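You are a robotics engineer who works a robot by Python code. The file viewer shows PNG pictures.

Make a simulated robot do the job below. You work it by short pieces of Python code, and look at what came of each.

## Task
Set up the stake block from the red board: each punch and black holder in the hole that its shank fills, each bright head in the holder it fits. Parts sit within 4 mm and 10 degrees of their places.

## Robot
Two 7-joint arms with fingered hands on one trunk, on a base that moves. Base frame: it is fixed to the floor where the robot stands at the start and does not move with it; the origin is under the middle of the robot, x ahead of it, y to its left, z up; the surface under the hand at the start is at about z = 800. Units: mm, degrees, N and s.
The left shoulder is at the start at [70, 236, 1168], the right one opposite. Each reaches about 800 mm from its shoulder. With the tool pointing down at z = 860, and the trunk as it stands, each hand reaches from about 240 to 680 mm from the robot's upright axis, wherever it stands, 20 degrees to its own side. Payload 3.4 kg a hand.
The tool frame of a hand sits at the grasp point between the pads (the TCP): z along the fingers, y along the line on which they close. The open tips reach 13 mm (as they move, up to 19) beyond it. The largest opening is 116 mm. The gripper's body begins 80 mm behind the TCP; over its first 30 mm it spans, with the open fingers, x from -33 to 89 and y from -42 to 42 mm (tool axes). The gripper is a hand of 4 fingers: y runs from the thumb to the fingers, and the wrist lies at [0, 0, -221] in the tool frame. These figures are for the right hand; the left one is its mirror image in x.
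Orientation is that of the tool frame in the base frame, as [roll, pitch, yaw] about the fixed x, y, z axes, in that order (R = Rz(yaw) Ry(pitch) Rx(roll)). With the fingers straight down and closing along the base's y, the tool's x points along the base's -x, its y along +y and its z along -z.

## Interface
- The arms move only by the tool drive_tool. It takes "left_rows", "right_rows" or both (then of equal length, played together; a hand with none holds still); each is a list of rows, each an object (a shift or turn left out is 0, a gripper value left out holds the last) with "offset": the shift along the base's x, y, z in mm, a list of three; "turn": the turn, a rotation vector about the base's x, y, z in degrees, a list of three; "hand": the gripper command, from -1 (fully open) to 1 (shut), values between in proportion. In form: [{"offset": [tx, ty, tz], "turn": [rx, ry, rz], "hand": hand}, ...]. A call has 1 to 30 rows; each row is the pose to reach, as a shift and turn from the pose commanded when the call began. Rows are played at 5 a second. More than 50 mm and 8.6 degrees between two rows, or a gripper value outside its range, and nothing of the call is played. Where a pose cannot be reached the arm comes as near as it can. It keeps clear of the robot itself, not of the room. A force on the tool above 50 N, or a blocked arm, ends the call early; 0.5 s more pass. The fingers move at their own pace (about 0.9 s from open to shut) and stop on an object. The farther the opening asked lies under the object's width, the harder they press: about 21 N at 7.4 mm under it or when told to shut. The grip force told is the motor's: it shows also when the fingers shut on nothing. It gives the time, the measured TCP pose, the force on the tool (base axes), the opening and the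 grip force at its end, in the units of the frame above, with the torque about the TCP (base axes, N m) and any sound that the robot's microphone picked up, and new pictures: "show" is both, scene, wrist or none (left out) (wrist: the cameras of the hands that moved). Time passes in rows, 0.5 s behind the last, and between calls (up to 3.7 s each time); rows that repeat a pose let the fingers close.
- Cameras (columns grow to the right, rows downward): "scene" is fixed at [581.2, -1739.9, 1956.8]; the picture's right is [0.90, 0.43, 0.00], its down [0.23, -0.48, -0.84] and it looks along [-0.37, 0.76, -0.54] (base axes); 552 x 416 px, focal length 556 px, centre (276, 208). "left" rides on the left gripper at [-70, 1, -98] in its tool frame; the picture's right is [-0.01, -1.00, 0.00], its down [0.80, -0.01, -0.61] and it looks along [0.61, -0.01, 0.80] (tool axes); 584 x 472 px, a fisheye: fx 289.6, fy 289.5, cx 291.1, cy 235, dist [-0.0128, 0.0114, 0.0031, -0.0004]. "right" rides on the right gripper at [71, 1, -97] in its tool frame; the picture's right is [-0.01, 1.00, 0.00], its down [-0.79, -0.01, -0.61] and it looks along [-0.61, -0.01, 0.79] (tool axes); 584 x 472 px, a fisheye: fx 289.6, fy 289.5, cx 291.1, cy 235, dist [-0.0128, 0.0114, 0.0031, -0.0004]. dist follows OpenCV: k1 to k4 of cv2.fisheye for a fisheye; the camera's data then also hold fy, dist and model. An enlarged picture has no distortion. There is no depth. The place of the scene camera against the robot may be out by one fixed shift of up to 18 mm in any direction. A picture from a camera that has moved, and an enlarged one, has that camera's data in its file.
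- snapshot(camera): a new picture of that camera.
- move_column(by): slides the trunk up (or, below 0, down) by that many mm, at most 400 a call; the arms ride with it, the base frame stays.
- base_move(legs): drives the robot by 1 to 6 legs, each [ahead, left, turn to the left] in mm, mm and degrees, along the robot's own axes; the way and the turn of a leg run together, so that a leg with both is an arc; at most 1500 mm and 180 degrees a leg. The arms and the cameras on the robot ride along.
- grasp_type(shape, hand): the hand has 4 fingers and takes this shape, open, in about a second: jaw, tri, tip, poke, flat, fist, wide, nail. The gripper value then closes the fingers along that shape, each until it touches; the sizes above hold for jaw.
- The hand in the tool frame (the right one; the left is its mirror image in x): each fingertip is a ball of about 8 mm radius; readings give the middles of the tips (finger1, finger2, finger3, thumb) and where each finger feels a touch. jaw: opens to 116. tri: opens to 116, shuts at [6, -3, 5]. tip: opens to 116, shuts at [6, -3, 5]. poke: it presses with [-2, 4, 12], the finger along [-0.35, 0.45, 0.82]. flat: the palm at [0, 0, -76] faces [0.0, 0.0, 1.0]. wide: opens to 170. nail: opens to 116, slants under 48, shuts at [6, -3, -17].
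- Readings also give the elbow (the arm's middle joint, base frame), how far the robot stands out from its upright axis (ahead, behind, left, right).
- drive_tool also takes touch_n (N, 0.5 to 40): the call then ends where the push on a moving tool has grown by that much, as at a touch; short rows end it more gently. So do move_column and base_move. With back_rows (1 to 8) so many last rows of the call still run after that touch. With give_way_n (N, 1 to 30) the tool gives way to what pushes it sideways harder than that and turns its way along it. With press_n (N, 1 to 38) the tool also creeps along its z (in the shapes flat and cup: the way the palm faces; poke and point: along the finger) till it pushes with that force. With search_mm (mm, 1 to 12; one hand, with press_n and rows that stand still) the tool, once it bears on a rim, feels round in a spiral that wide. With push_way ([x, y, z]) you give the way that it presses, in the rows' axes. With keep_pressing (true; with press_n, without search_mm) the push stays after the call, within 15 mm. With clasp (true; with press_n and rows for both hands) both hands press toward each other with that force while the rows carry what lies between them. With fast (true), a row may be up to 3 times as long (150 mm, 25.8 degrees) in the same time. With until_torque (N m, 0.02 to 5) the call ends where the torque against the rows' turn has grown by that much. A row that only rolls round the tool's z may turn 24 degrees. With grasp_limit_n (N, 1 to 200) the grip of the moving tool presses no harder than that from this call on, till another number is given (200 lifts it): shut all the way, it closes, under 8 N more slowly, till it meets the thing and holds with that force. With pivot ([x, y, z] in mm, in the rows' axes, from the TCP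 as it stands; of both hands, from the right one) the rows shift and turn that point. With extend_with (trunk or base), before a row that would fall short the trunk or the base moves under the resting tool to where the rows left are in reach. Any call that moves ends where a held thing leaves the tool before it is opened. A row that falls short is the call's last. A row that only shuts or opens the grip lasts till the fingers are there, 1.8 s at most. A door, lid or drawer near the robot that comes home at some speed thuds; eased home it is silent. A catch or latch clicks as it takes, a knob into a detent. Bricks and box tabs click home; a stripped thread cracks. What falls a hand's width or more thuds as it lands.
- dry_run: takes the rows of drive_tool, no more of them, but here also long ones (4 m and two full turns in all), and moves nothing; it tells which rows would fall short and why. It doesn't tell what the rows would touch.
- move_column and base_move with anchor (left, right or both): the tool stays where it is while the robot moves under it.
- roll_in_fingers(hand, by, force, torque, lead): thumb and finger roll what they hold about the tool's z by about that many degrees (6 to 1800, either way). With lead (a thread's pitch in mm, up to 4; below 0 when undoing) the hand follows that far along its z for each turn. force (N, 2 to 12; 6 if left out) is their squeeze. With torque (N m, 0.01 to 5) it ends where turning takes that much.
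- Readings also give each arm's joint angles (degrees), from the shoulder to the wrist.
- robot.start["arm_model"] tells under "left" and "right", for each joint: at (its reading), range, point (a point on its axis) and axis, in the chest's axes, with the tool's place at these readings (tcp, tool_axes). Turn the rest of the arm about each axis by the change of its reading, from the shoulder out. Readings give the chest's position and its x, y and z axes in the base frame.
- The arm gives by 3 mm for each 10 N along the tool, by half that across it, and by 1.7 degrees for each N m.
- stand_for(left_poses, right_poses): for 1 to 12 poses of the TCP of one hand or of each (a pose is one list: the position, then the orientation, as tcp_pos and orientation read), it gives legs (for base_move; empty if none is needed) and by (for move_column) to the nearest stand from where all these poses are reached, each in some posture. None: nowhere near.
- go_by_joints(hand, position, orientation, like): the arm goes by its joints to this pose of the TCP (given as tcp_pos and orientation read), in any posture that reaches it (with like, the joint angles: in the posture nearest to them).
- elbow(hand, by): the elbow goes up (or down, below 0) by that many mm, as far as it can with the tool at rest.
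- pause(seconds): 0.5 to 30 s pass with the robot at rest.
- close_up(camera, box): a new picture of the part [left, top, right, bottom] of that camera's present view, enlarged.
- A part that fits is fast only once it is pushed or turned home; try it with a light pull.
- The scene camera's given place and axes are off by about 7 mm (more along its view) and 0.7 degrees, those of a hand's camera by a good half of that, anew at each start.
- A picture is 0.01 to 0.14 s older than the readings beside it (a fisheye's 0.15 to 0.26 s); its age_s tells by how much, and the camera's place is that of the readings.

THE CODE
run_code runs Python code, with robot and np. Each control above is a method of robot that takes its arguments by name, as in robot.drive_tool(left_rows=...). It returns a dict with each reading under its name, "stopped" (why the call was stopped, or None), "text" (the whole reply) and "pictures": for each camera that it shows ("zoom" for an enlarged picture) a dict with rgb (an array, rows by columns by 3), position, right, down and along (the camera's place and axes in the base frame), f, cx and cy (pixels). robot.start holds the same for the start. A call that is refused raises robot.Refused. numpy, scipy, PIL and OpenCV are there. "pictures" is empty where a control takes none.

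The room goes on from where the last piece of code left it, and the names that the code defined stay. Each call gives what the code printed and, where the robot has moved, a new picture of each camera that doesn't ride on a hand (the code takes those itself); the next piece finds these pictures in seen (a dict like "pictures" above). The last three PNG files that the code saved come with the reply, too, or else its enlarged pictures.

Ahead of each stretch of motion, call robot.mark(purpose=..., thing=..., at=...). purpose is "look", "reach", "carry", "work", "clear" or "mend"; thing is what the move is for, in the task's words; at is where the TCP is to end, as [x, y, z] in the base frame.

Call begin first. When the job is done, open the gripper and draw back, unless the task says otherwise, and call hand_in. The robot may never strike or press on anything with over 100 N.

Request:
begin()

```text
The code runs in /workdir/runs/start0.
time_s: 0.0
left_tcp_pos: [509.8, 183.5, 1109.6]
left_orientation: [-180.0, -0.1, 179.9]
left_contact_force: [-0.5, -0.2, 0.7]
left_ft_torque: [0.01, 0.02, 0.01]
left_opening: 116.0
left_gripper_force: 0.0
left_shape: jaw
left_fingertips: [[-19.3, 65.3, 5.3], [19.0, 66.1, 4.6], [18.6, -65.9, 4.4], [-18.8, -65.7, 5.0]]
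left_joint angles: [96.5, 35.8, -69.3, 83.7, -87.2, 114.8, -40.5]
left_elbow: [305.6, 375.4, 1204.2]
right_tcp_pos: [435.6, -145.7, 1083.2]
right_orientation: [179.9, -0.1, -180.0]
right_contact_force: [-0.4, -0.2, -0.1]
right_ft_torque: [0.02, 0.02, -0.03]
right_opening: 115.7
right_gripper_force: 0.1
right_shape: jaw
right_fingertips: [[18.6, 66.4, 5.0], [-18.9, 65.8, 5.1], [-18.3, -66.0, 5.1], [19.4, -66.3, 5.3]]
right_joint angles: [88.2, 38.8, -63.0, 105.1, -84.4, 115.2, 157.2]
right_elbow: [297.8, -384.7, 1174.5]
trunk travel left (down, up): [-675.0, 265.0]
robot x, y, heading: [1.6, 0.5, -0.1]
stands out: [604.0, 263.0, 449.0, 460.0]
chest position: [3.5, 0.6, 1167.8]
chest axes: [[1.0, 0.0, -0.0031], [0.0, 1.0, 0.0], [0.0031, 0.0, 1.0]]
at 0 s; pictures: scene
```

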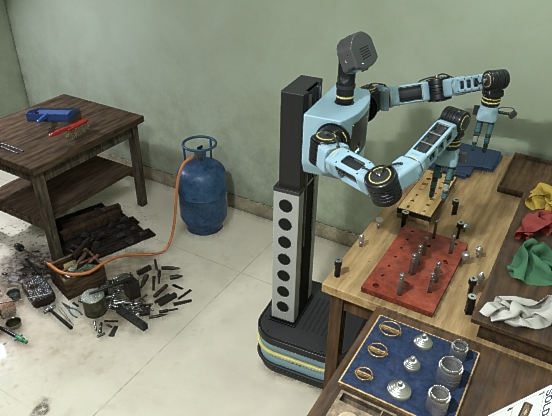

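```python
from PIL import Image
def save(p,name,scale=1):
    im=Image.fromarray(p['rgb'])
    if scale!=1: im=im.resize((int(im.width*scale),int(im.height*scale)),Image.LANCZOS)
    im.save(name)
print(robot.start.keys())
r=robot.close_up(camera='scene',box=[330,160,510,330]); z=r['pictures']['zoom']; save(z,'z0.png'); print({k:v for k,v in z.items() if k!='rgb'}, z['rgb'].shape)
L0=robot.snapshot(camera='left')['pictures']['left']; save(L0,'l0.png',2)
R0=robot.snapshot(camera='right')['pictures']['right']; save(R0,'r0.png',2)
print({k:v for k,v in L0.items() if k!='rgb'})
print({k:v for k,v in R0.items() if k!='rgb'})
print(robot.start['arm_model'])
```

```text
dict_keys(['stopped', 'text', 'time_s', 'left_tcp_pos', 'left_orientation', 'left_contact_force', 'left_ft_torque', 'left_opening', 'left_gripper_force', 'left_shape', 'left_fingertips', 'left_joint angles', 'left_elbow', 'right_tcp_pos', 'right_orientation', 'right_contact_force', 'right_ft_torque', 'right_opening', 'right_gripper_force', 'right_shape', 'right_fingertips', 'right_joint angles', 'right_elbow', 'trunk travel left (down, up)', 'robot x, y, heading', 'stands out', 'chest position', 'chest axes', 'pictures', 'arm_model'])
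{'position': array([  581.2, -1739.9,  1956.8]), 'right': array([0.9013, 0.4333, 0.    ]), 'down': array([ 0.2325, -0.4836, -0.8438]), 'along': array([-0.3656,  0.7605, -0.5366]), 'f': 1359.5, 'cx': -76.4, 'cy': 117.5, 'age_s': 0.096} (416, 552, 3)
{'position': array([ 579.3,  184.4, 1207.6]), 'right': array([ 9.8e-03, -1.0e+00, -4.0e-04]), 'down': array([-0.7939, -0.008 ,  0.608 ]), 'along': array([-0.608 , -0.0057, -0.7939]), 'f': 289.6, 'cx': 291.1, 'cy': 235.0, 'fy': 289.5, 'dist': array([-0.0128,  0.0114,  0.0031, -0.0004]), 'model': 'fisheye', 'age_s': 0.199}
{'position': array([ 365.6, -143.9, 1180.1]), 'right': array([ 0.0098,  1.    , -0.0021]), 'down': array([ 0.7946, -0.0065,  0.6071]), 'along': array([ 0.607 , -0.0076, -0.7946]), 'f': 289.6, 'cx': 291.1, 'cy': 235.0, 'fy': 289.5, 'dist': array([-0.0128,  0.0114,  0.0031, -0.0004]), 'model': 'fisheye', 'age_s': 0.203}
{'left': {'at': [96.47, 35.82, -69.25, 83.74, -87.2, 114.84, -40.49], 'range': [[-66.0, 170.0], [-23.0, 147.0], [-147.0, 147.0], [2.0, 144.0], [-164.0, 164.0], [-115.0, 115.0], [-172.0, 172.0]], 'point': [[66.3, 169.1, 0.3], [66.3, 236.0, 0.3], [132.4, 284.1, 8.0], [301.0, 374.4, 37.9], [379.5, 326.4, 80.4], [500.7, 184.0, 167.6], [501.0, 184.0, 112.6]], 'axis': [[0.0, -1.0, 0.0], [-0.1158, 0.0, 0.9933], [-0.8054, -0.5852, -0.0939], [0.3142, -0.2872, -0.9049], [-0.5874, 0.69, -0.4229], [0.7603, 0.6496, 0.0038], [-0.005, 0.0, 1.0]], 'slides': [False, False, False, False, False, False, False], 'tcp': [501.8, 184.0, -53.8], 'tool_axes': [[-1.0, -0.0003, -0.005], [-0.0003, 1.0, 0.0], [0.005, 0.0, -1.0]]}, 'right': {'at': [88.2, 38.75, -63.04, 105.09, -84.44, 115.23, 157.23], 'range': [[-66.0, 170.0], [-23.0, 147.0], [-147.0, 147.0], [2.0, 144.0], [-164.0, 164.0], [-115.0, 115.0], [-172.0, 172.0]], 'point':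 [[66.3, -169.2, 0.3], [66.3, -236.1, 0.3], [130.3, -287.5, -1.5], [295.9, -387.4, 6.8], [355.5, -318.5, 51.0], [427.4, -146.4, 139.4], [427.6, -146.4, 84.4]], 'axis': [[0.0, -1.0, 0.0], [-0.0283, 0.0, -0.9996], [0.7796, -0.6259, -0.0221], [-0.2584, -0.3536, 0.899], [0.348, 0.8341, 0.4281], [-0.922, 0.3872, -0.005], [0.0054, 0.0, -1.0]], 'slides': [False, False, False, False, False, False, False], 'tcp': [428.5, -146.4, -82.1], 'tool_axes': [[-1.0, 0.0001, -0.0054], [0.0001, 1.0, 0.0], [0.0054, 0.0, -1.0]]}}
at 0 s; pictures: z0.png, l0.png, r0.png
```

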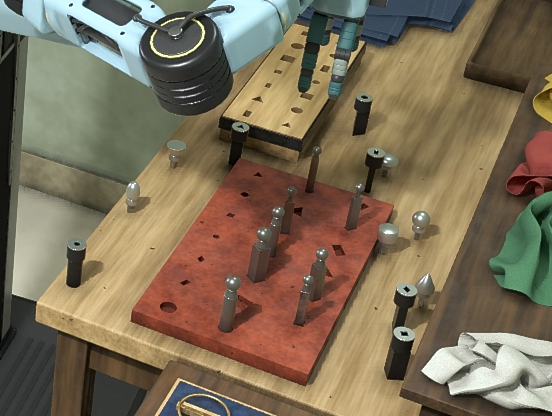

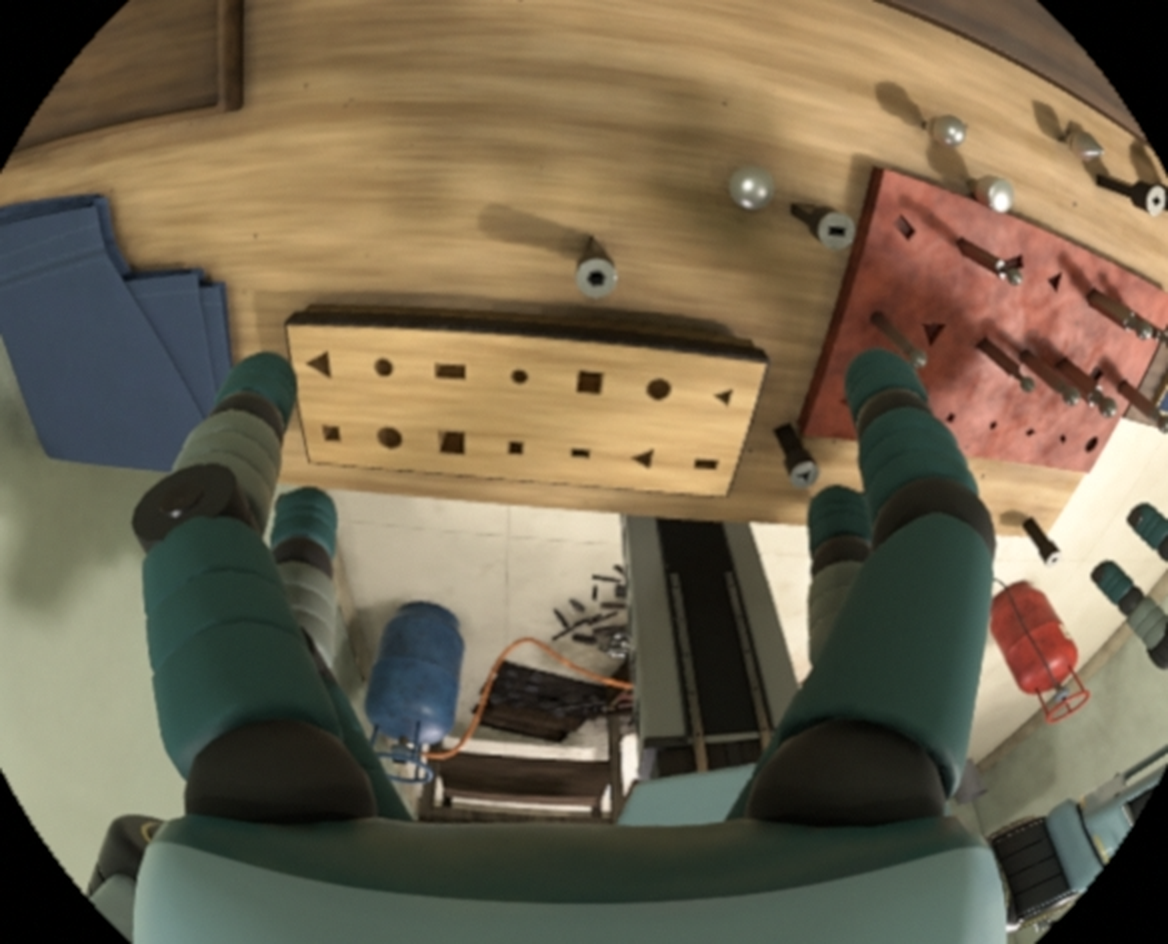

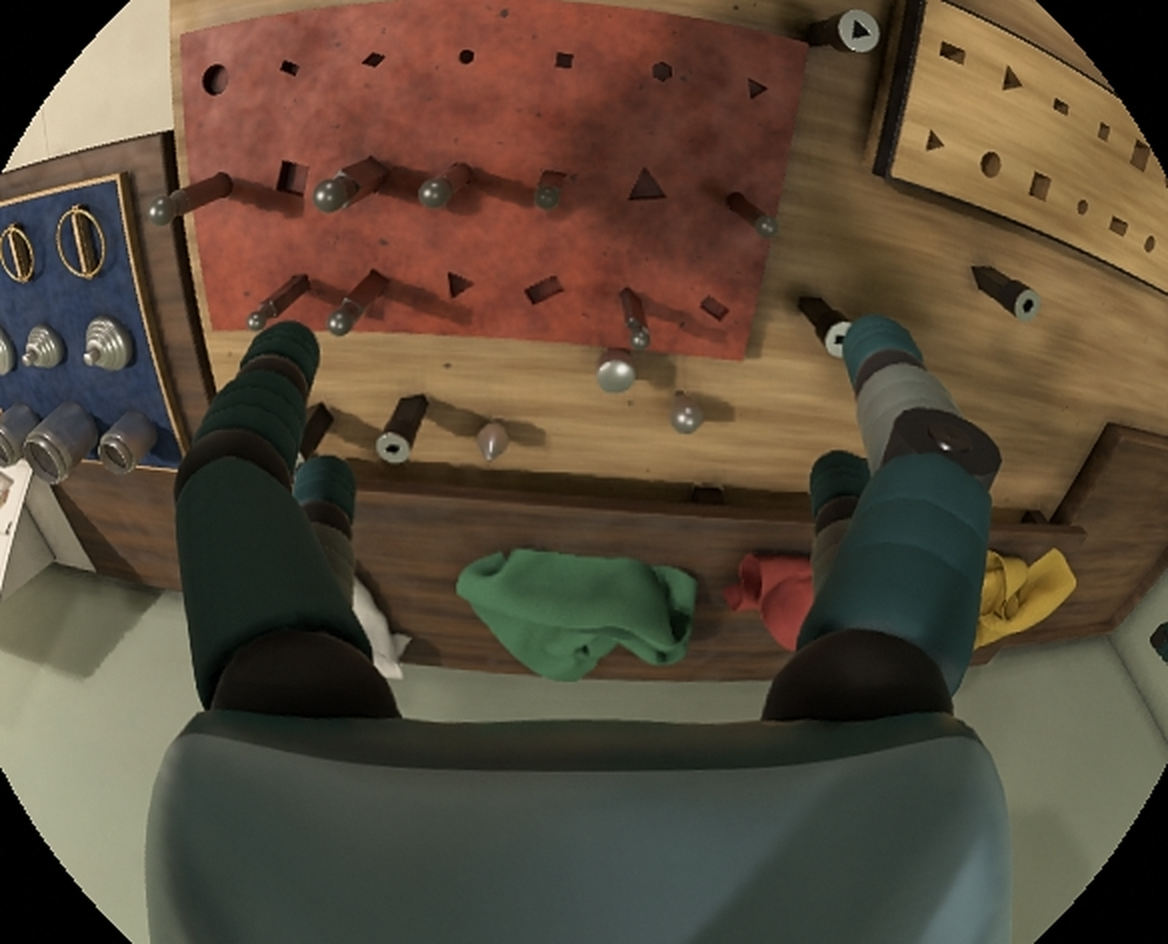

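```python
def cu(cam,box,name=None,scale=1):
    z=robot.close_up(camera=cam,box=[int(b) for b in box])['pictures']['zoom']
    if name: save(z,name,scale)
    return z
S0=robot.snapshot(camera='scene')['pictures']['scene']
LB1=cu('left',[135,145,275,255],'a.png',2)
LB2=cu('left',[255,150,395,260],'b.png',2)
print({k:v for k,v in LB1.items() if k!='rgb'},LB1['rgb'].shape)
LB3=cu('left',[270,70,440,200],'c.png',2)
```

```text
{'position': array([ 579.3,  184.4, 1207.6]), 'right': array([ 9.8e-03, -1.0e+00, -4.0e-04]), 'down': array([-0.7939, -0.008 ,  0.608 ]), 'along': array([-0.608 , -0.0057, -0.7939]), 'f': 1028.4, 'cx': 641.2, 'cy': 437.3, 'age_s': 0.199} (584, 584, 3)
at 0 s; pictures: a.png, b.png, c.png
```

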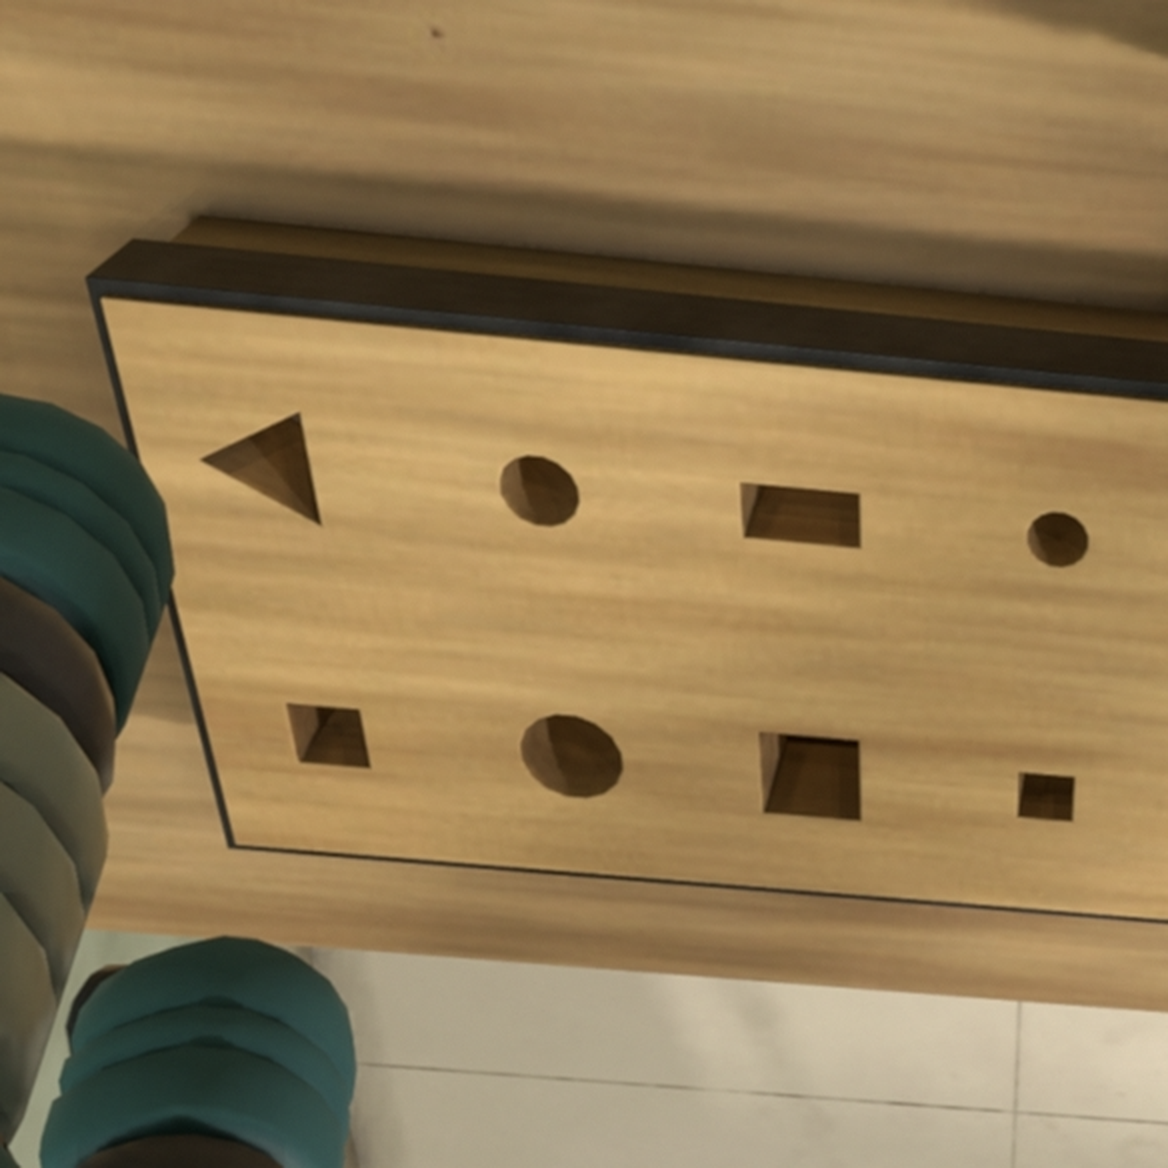

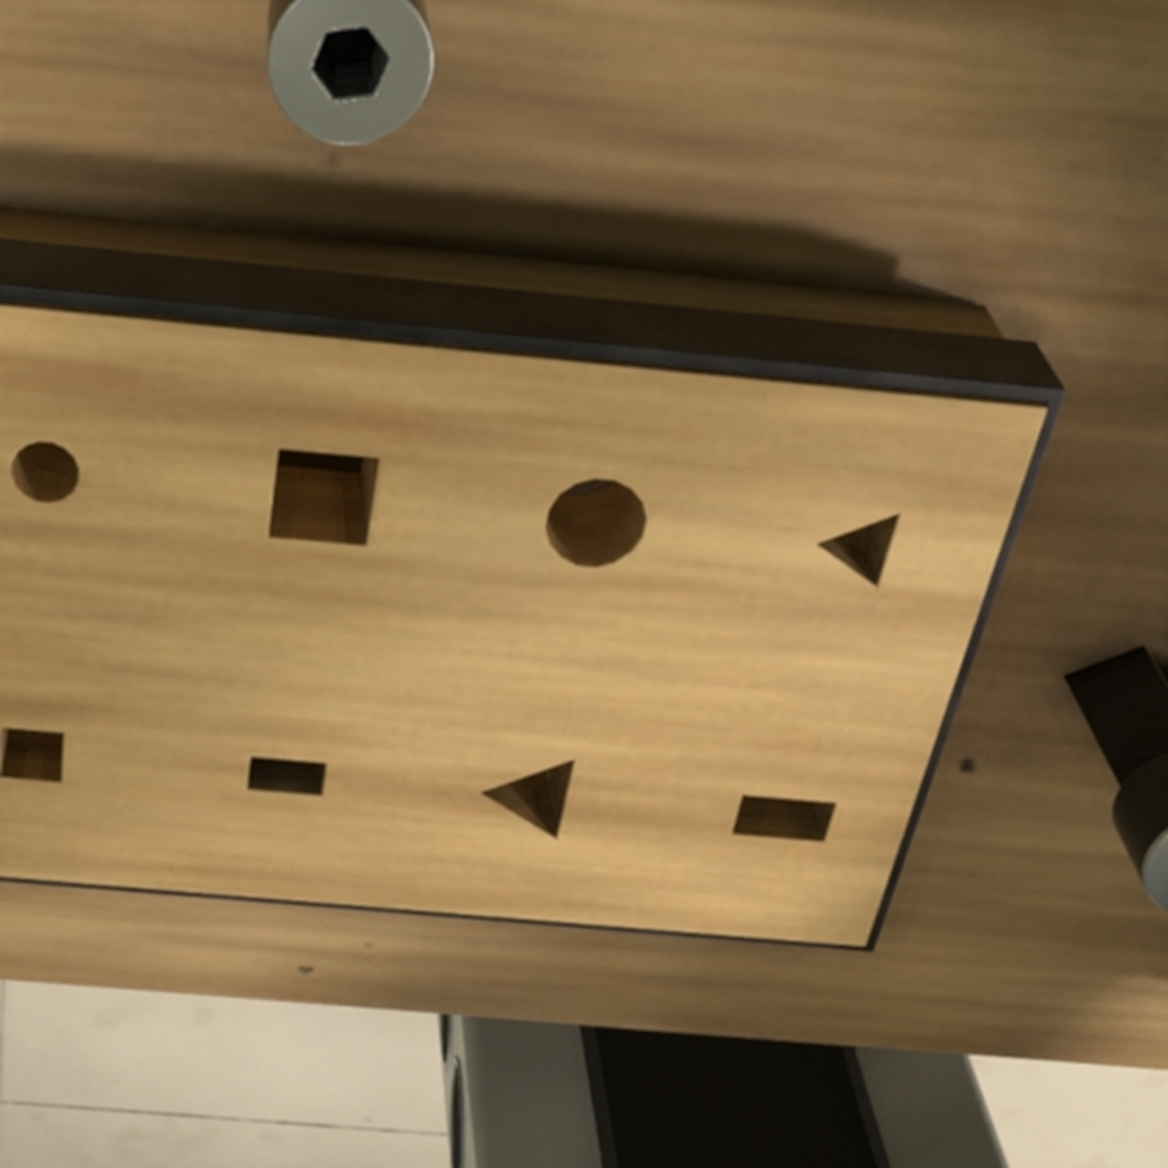

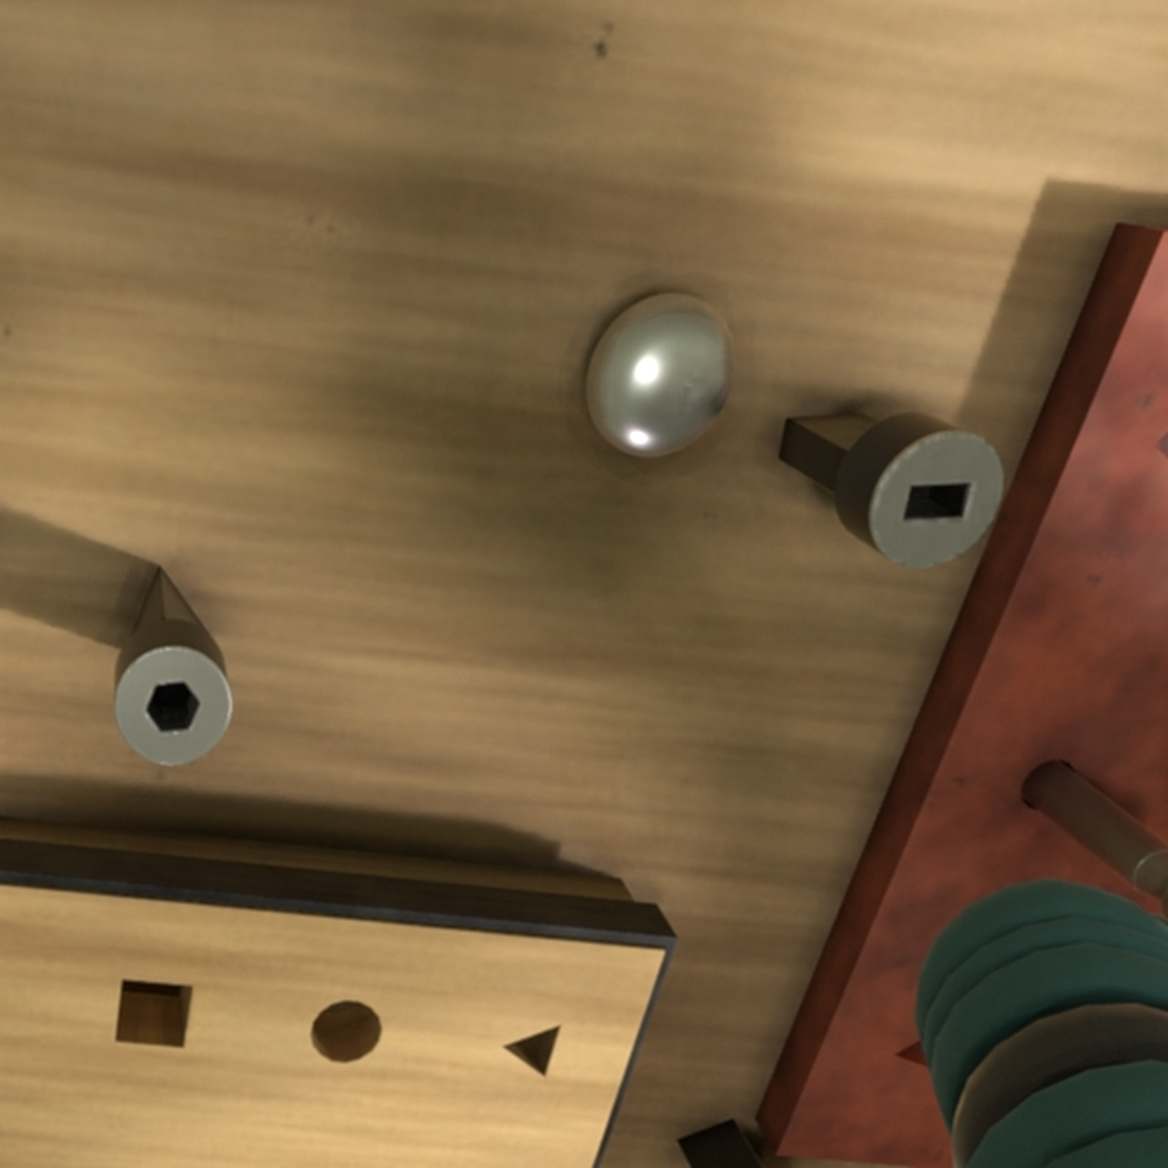

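```python
RA=cu('right',[70,10,220,180],'a.png',2)
RB=cu('right',[190,10,330,180],'b.png',2)
RC=cu('right',[290,0,450,190],'c.png',2)
```

```text
at 0 s; pictures: a.png, b.png, c.png
```

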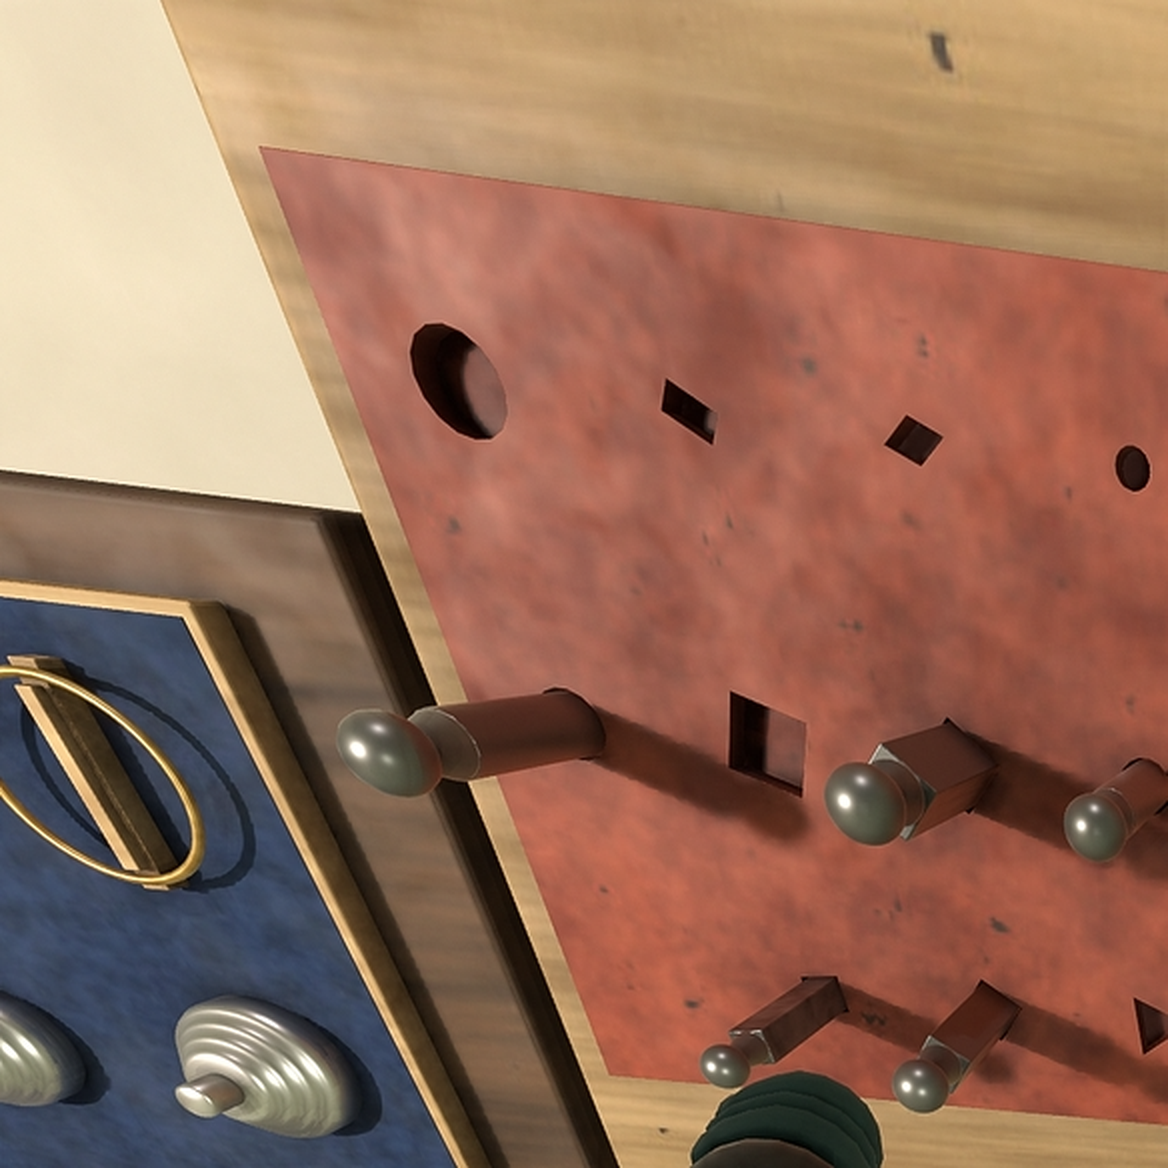

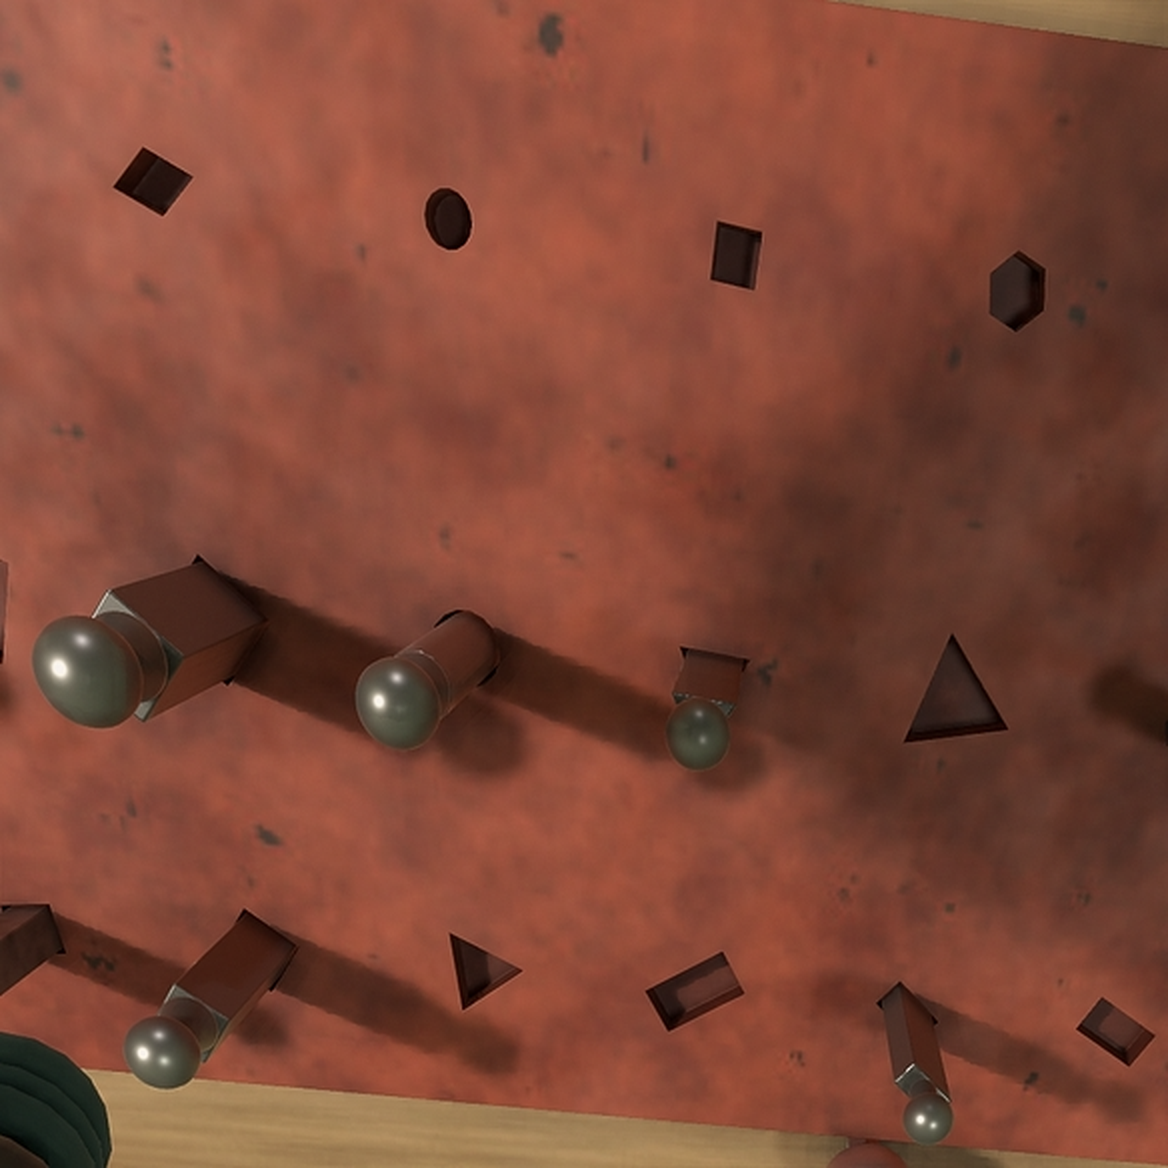

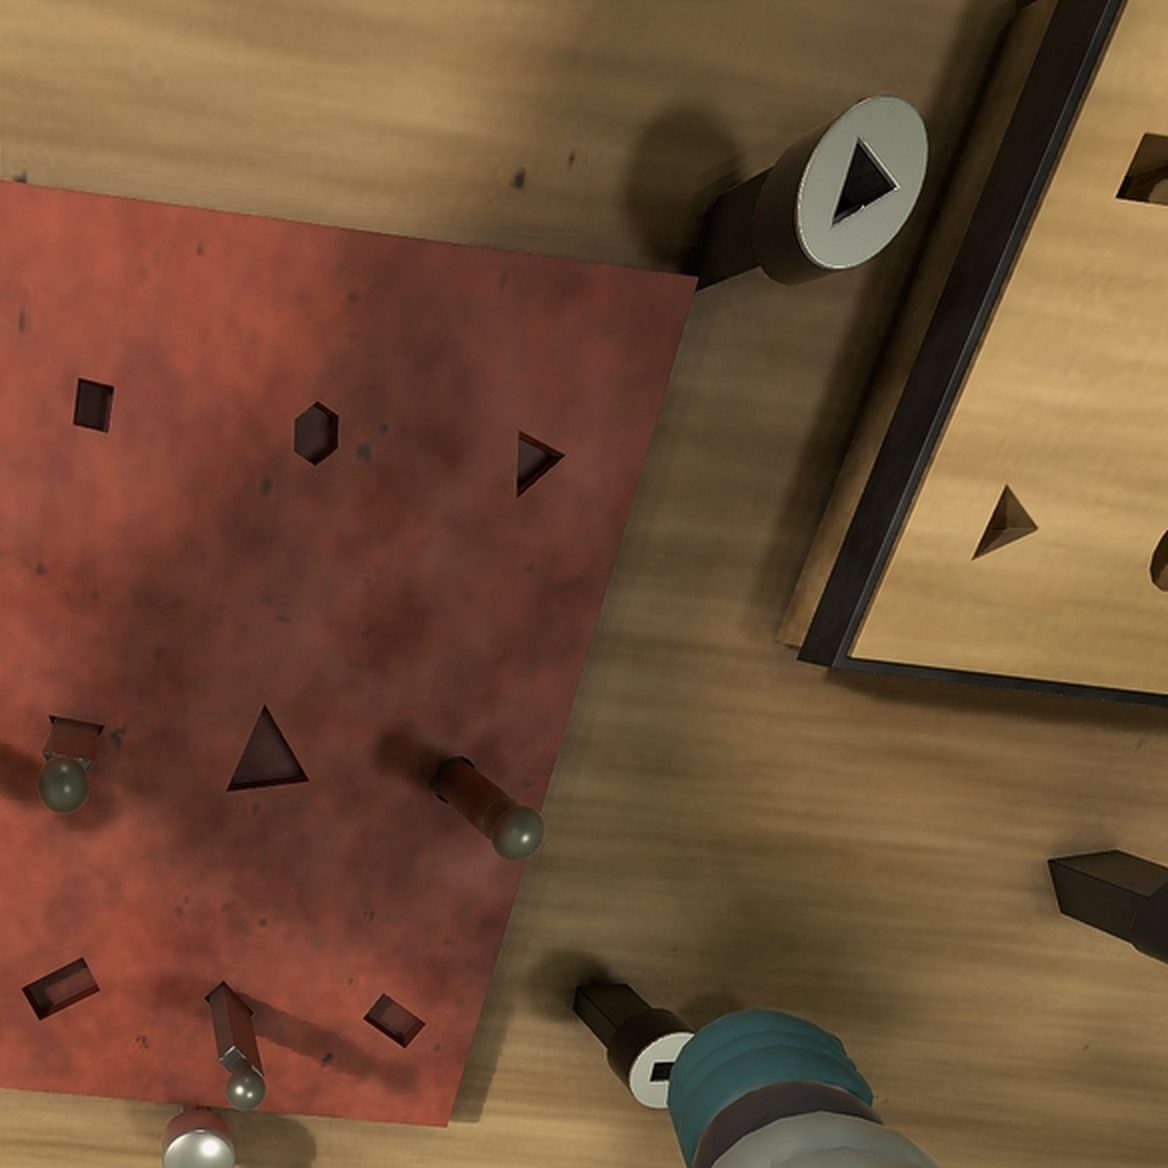

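```python
SA=cu('scene',[325,205,417,285],'a.png',2)
SB=cu('scene',[410,185,502,270],'b.png',2)
SC=cu('scene',[390,245,490,325],'c.png',2)
print({k:v for k,v in SA.items() if k!='rgb'},SA['rgb'].shape)
```

```text
{'position': array([  581.2, -1739.9,  1956.8]), 'right': array([0.9013, 0.4333, 0.    ]), 'down': array([ 0.2325, -0.4836, -0.8438]), 'along': array([-0.3656,  0.7605, -0.5366]), 'f': 2888.8, 'cx': -218.0, 'cy': 15.6, 'age_s': 0.096} (416, 552, 3)
at 0 s; pictures: a.png, b.png, c.png
```

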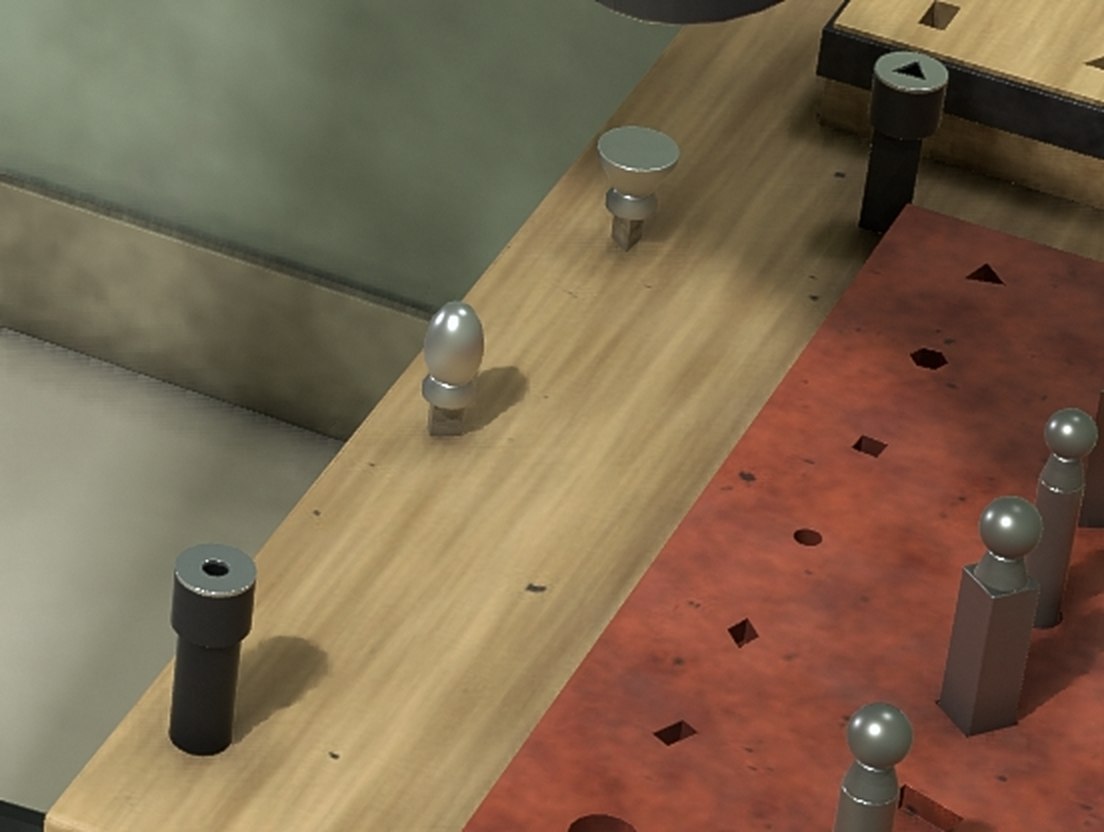

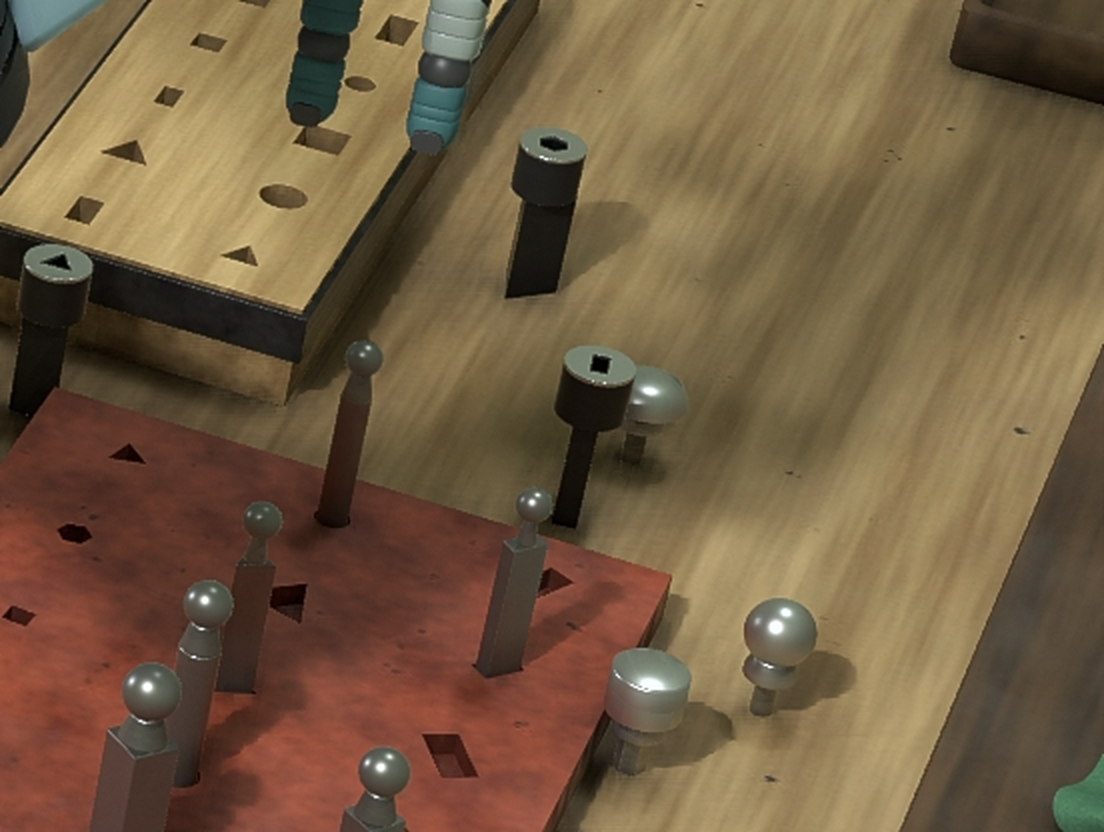

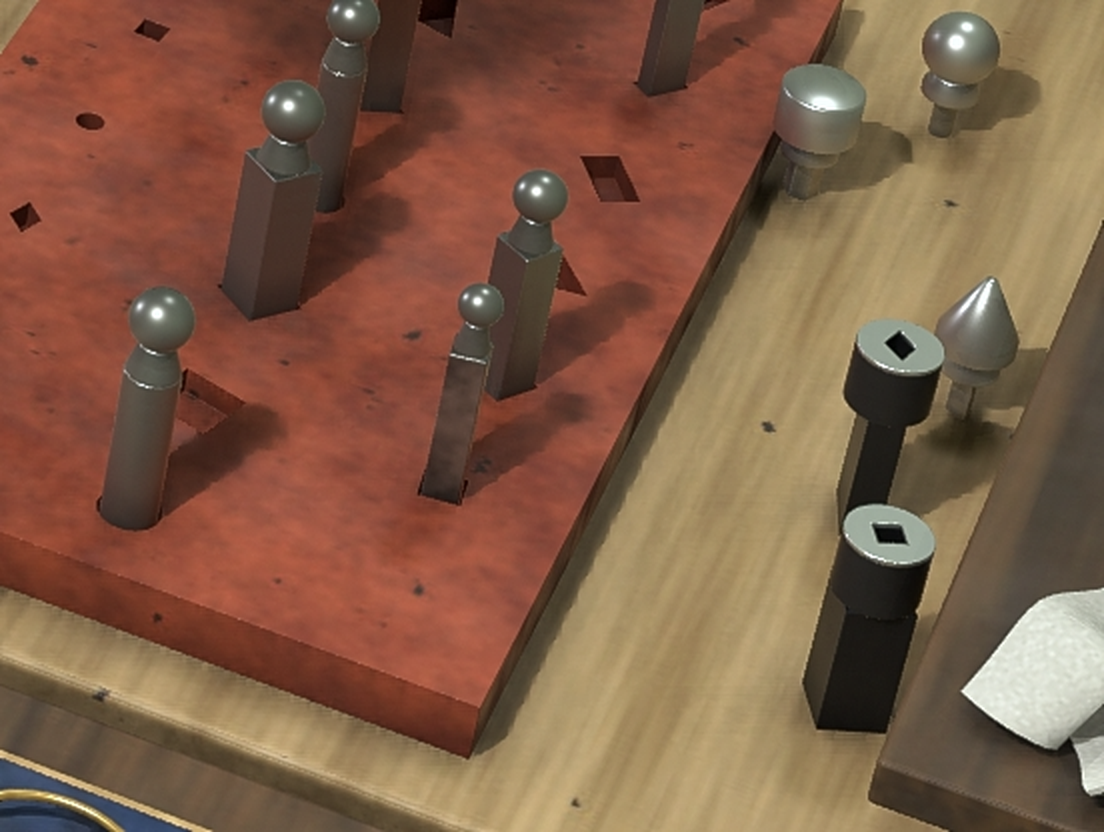

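```python
import time, cv2
from scipy.spatial.transform import Rotation as Rot
from scipy.optimize import least_squares
def camR(p):
    M=np.array([p['right'],p['down'],p['along']],float).T
    u,s,vt=np.linalg.svd(M); return u@vt
def proj(p,X):
    X=np.atleast_2d(np.array(X,float)); c=(X-p['position'])@camR(p)
    if p.get('model')=='fisheye':
        r=np.hypot(c[:,0],c[:,1]); th=np.arctan2(r,c[:,2]); k=p['dist']
        td=th*(1+k[0]*th**2+k[1]*th**4+k[2]*th**6+k[3]*th**8); s=td/np.maximum(r,1e-9)
        return np.c_[p['cx']+p['f']*c[:,0]*s,p['cy']+p['fy']*c[:,1]*s]
    return np.c_[p['cx']+p['f']*c[:,0]/c[:,2],p['cy']+p['f']*c[:,1]/c[:,2]]
def ray(p,uv):
    uv=np.atleast_2d(np.array(uv,float))
    x=(uv[:,0]-p['cx'])/p['f']; y=(uv[:,1]-p['cy'])/p.get('fy',p['f'])
    if p.get('model')=='fisheye':
        td=np.hypot(x,y); th=td.copy(); k=p['dist']
        for i in range(20): th=td/(1+k[0]*th**2+k[1]*th**4+k[2]*th**6+k[3]*th**8)
        s=np.sin(th)/np.maximum(td,1e-9); d=np.c_[x*s,y*s,np.cos(th)]
    else: d=np.c_[x,y,np.ones(len(x))]
    d=d@camR(p).T
    return d/np.linalg.norm(d,axis=1)[:,None]
def onz(p,uv,z):
    d=ray(p,uv); t=(z-p['position'][2])/d[:,2]; return p['position']+d*t[:,None]
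def tri(obs):
    A=np.zeros((3,3));b=np.zeros(3)
    for p,uv in obs:
        d=ray(p,uv)[0]; M=np.eye(3)-np.outer(d,d); A+=M;b+=M@p['position']
    X=np.linalg.solve(A,b)
    res=[np.linalg.norm(np.cross(X-p['position'],ray(p,uv)[0])) for p,uv in obs]
    return X,np.round(res,1)
h=lambda u,v:((u+.5)/2-.5,(v+.5)/2-.5)
np.set_printoptions(precision=1,suppress=True,linewidth=160)
print('block corner far right',tri([(LB2,h(1049,407)),(RC,h(852,655)),(SB,h(302,308))]))
print('block corner L/R',tri([(LB2,h(1049,407)),(RC,h(852,655))]))
print('tri tip',tri([(LB2,h(818,545)),(RC,h(1039,527))]))
print('holder tri top',tri([(L0,h(803,473)),(RC,h(864,183)),(SB,h(59,263))]),tri([(L0,h(803,473)),(RC,h(864,183))]))
print('holder hex top',tri([(LB3,h(173,706)),(R0,h(1027,304)),(SB,h(553,145))]),tri([(LB3,h(173,706)),(R0,h(1027,304))]))
print('red corner',tri([(LB3,h(1164,231)),(RC,h(447,1127)),(SB,h(671,575))]),tri([(LB3,h(1164,231)),(RC,h(447,1127))]))
print('tri holder foot',tri([(LB3,h(160,567)),(R0,h(972,267))]))
t=time.time(); z=cu('left',[140,150,237,247]); print(time.time()-t,z['f'],z['rgb'].shape)
t=time.time(); z=cu('left',[140,150,190,200]); print(time.time()-t,z['f'],z['rgb'].shape)
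save(L0,'a.png')
```

```text
block corner far right (array([381.2,  44.1, 834.8]), array([11.5, 17.8, 27.7]))
block corner L/R (array([397.4,  46.8, 839.6]), array([1.1, 1.1]))
tri tip (array([369.8,  83.6, 839.8]), array([2., 2.]))
holder tri top (array([294.9,   3.4, 851.8]), array([ 9.8, 18.7, 26.2])) (array([313.3,   5.7, 860. ]), array([0.9, 0.9]))
holder hex top (array([448.3, 170.5, 855.3]), array([13.4, 17.1, 28.9])) (array([464.1, 173.2, 856.7]), array([2., 2.]))
red corner (array([532.8, -34. , 815.8]), array([16.3, 12.8, 27.6])) (array([548.5, -31. , 813.3]), array([0.1, 0.1]))
tri holder foot (array([468.4, 176.9, 771.8]), array([1.6, 1.6]))
1.832209825515747 1431.7 (584, 584, 3)
1.6850178241729736 2178.6 (584, 584, 3)
at 0 s; pictures: a.png
```

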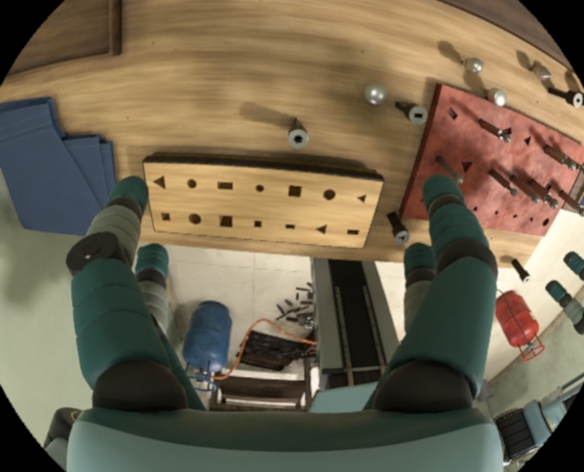

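```python
def cu_at(cam,base,X,half=45):
    uv=proj(base,X)[0]; H,W=base['rgb'].shape[:2]
    b=[max(0,uv[0]-half),max(0,uv[1]-half),min(W,uv[0]+half),min(H,uv[1]+half)]
    return cu(cam,b)
def ortho(pics,z,x0,x1,y0,y1,s=4):
    # image: up = +x, left = +y
    xs=x1-(np.arange(int((x1-x0)*s))+.5)/s; ys=y1-(np.arange(int((y1-y0)*s))+.5)/s
    Y,X=np.meshgrid(ys,xs); P=np.c_[X.ravel(),Y.ravel(),np.full(X.size,z)]
    out=np.zeros(X.shape+(3,),np.uint8); best=np.full(X.shape,-1.)
    for p in pics:
        uv=proj(p,P).reshape(X.shape+(2,)).astype(np.float32); H,W=p['rgb'].shape[:2]
        m=np.minimum(np.minimum(uv[...,0],W-1-uv[...,0]),np.minimum(uv[...,1],H-1-uv[...,1]))
        if p.get('model')=='fisheye': m=np.minimum(m,0.5)
        im=cv2.remap(p['rgb'],uv[...,0],uv[...,1],cv2.INTER_CUBIC)
        k=(m>best)&(m>0); out[k]=im[k]; best[k]=m[k]
    return out
def gridsave(im,name,x1,y1,s,step=20):
    im=im.copy();H,W=im.shape[:2]
    for x in range(int(np.floor(x1/step)*step),int(x1-H/s),-step):
        v=int((x1-x)*s); cv2.line(im,(0,v),(12,v),(255,255,0),1); cv2.putText(im,str(x),(14,v+4),0,.4,(255,255,0),1)
    for y in range(int(np.floor(y1/step)*step),int(y1-W/s),-step):
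        u=int((y1-y)*s); cv2.line(im,(u,0),(u,12),(255,255,0),1); cv2.putText(im,str(y),(u-12,24),0,.4,(255,255,0),1)
    Image.fromarray(im).save(name)
LT=[cu_at('left',L0,[345,y,840],48) for y in (380,280,180,80)]
RT=[cu_at('right',R0,[x,y,813],48) for x in (370,470) for y in (-350,-260,-170,-80)]
im=ortho(LT+[L0],840,270,430,20,440,3.5); gridsave(im,'a.png',430,440,3.5)
im=ortho(RT+[R0],813,290,620,-430,30,3); gridsave(im,'b.png',620,30,3)
```

```text
at 0 s; pictures: a.png, b.png
```

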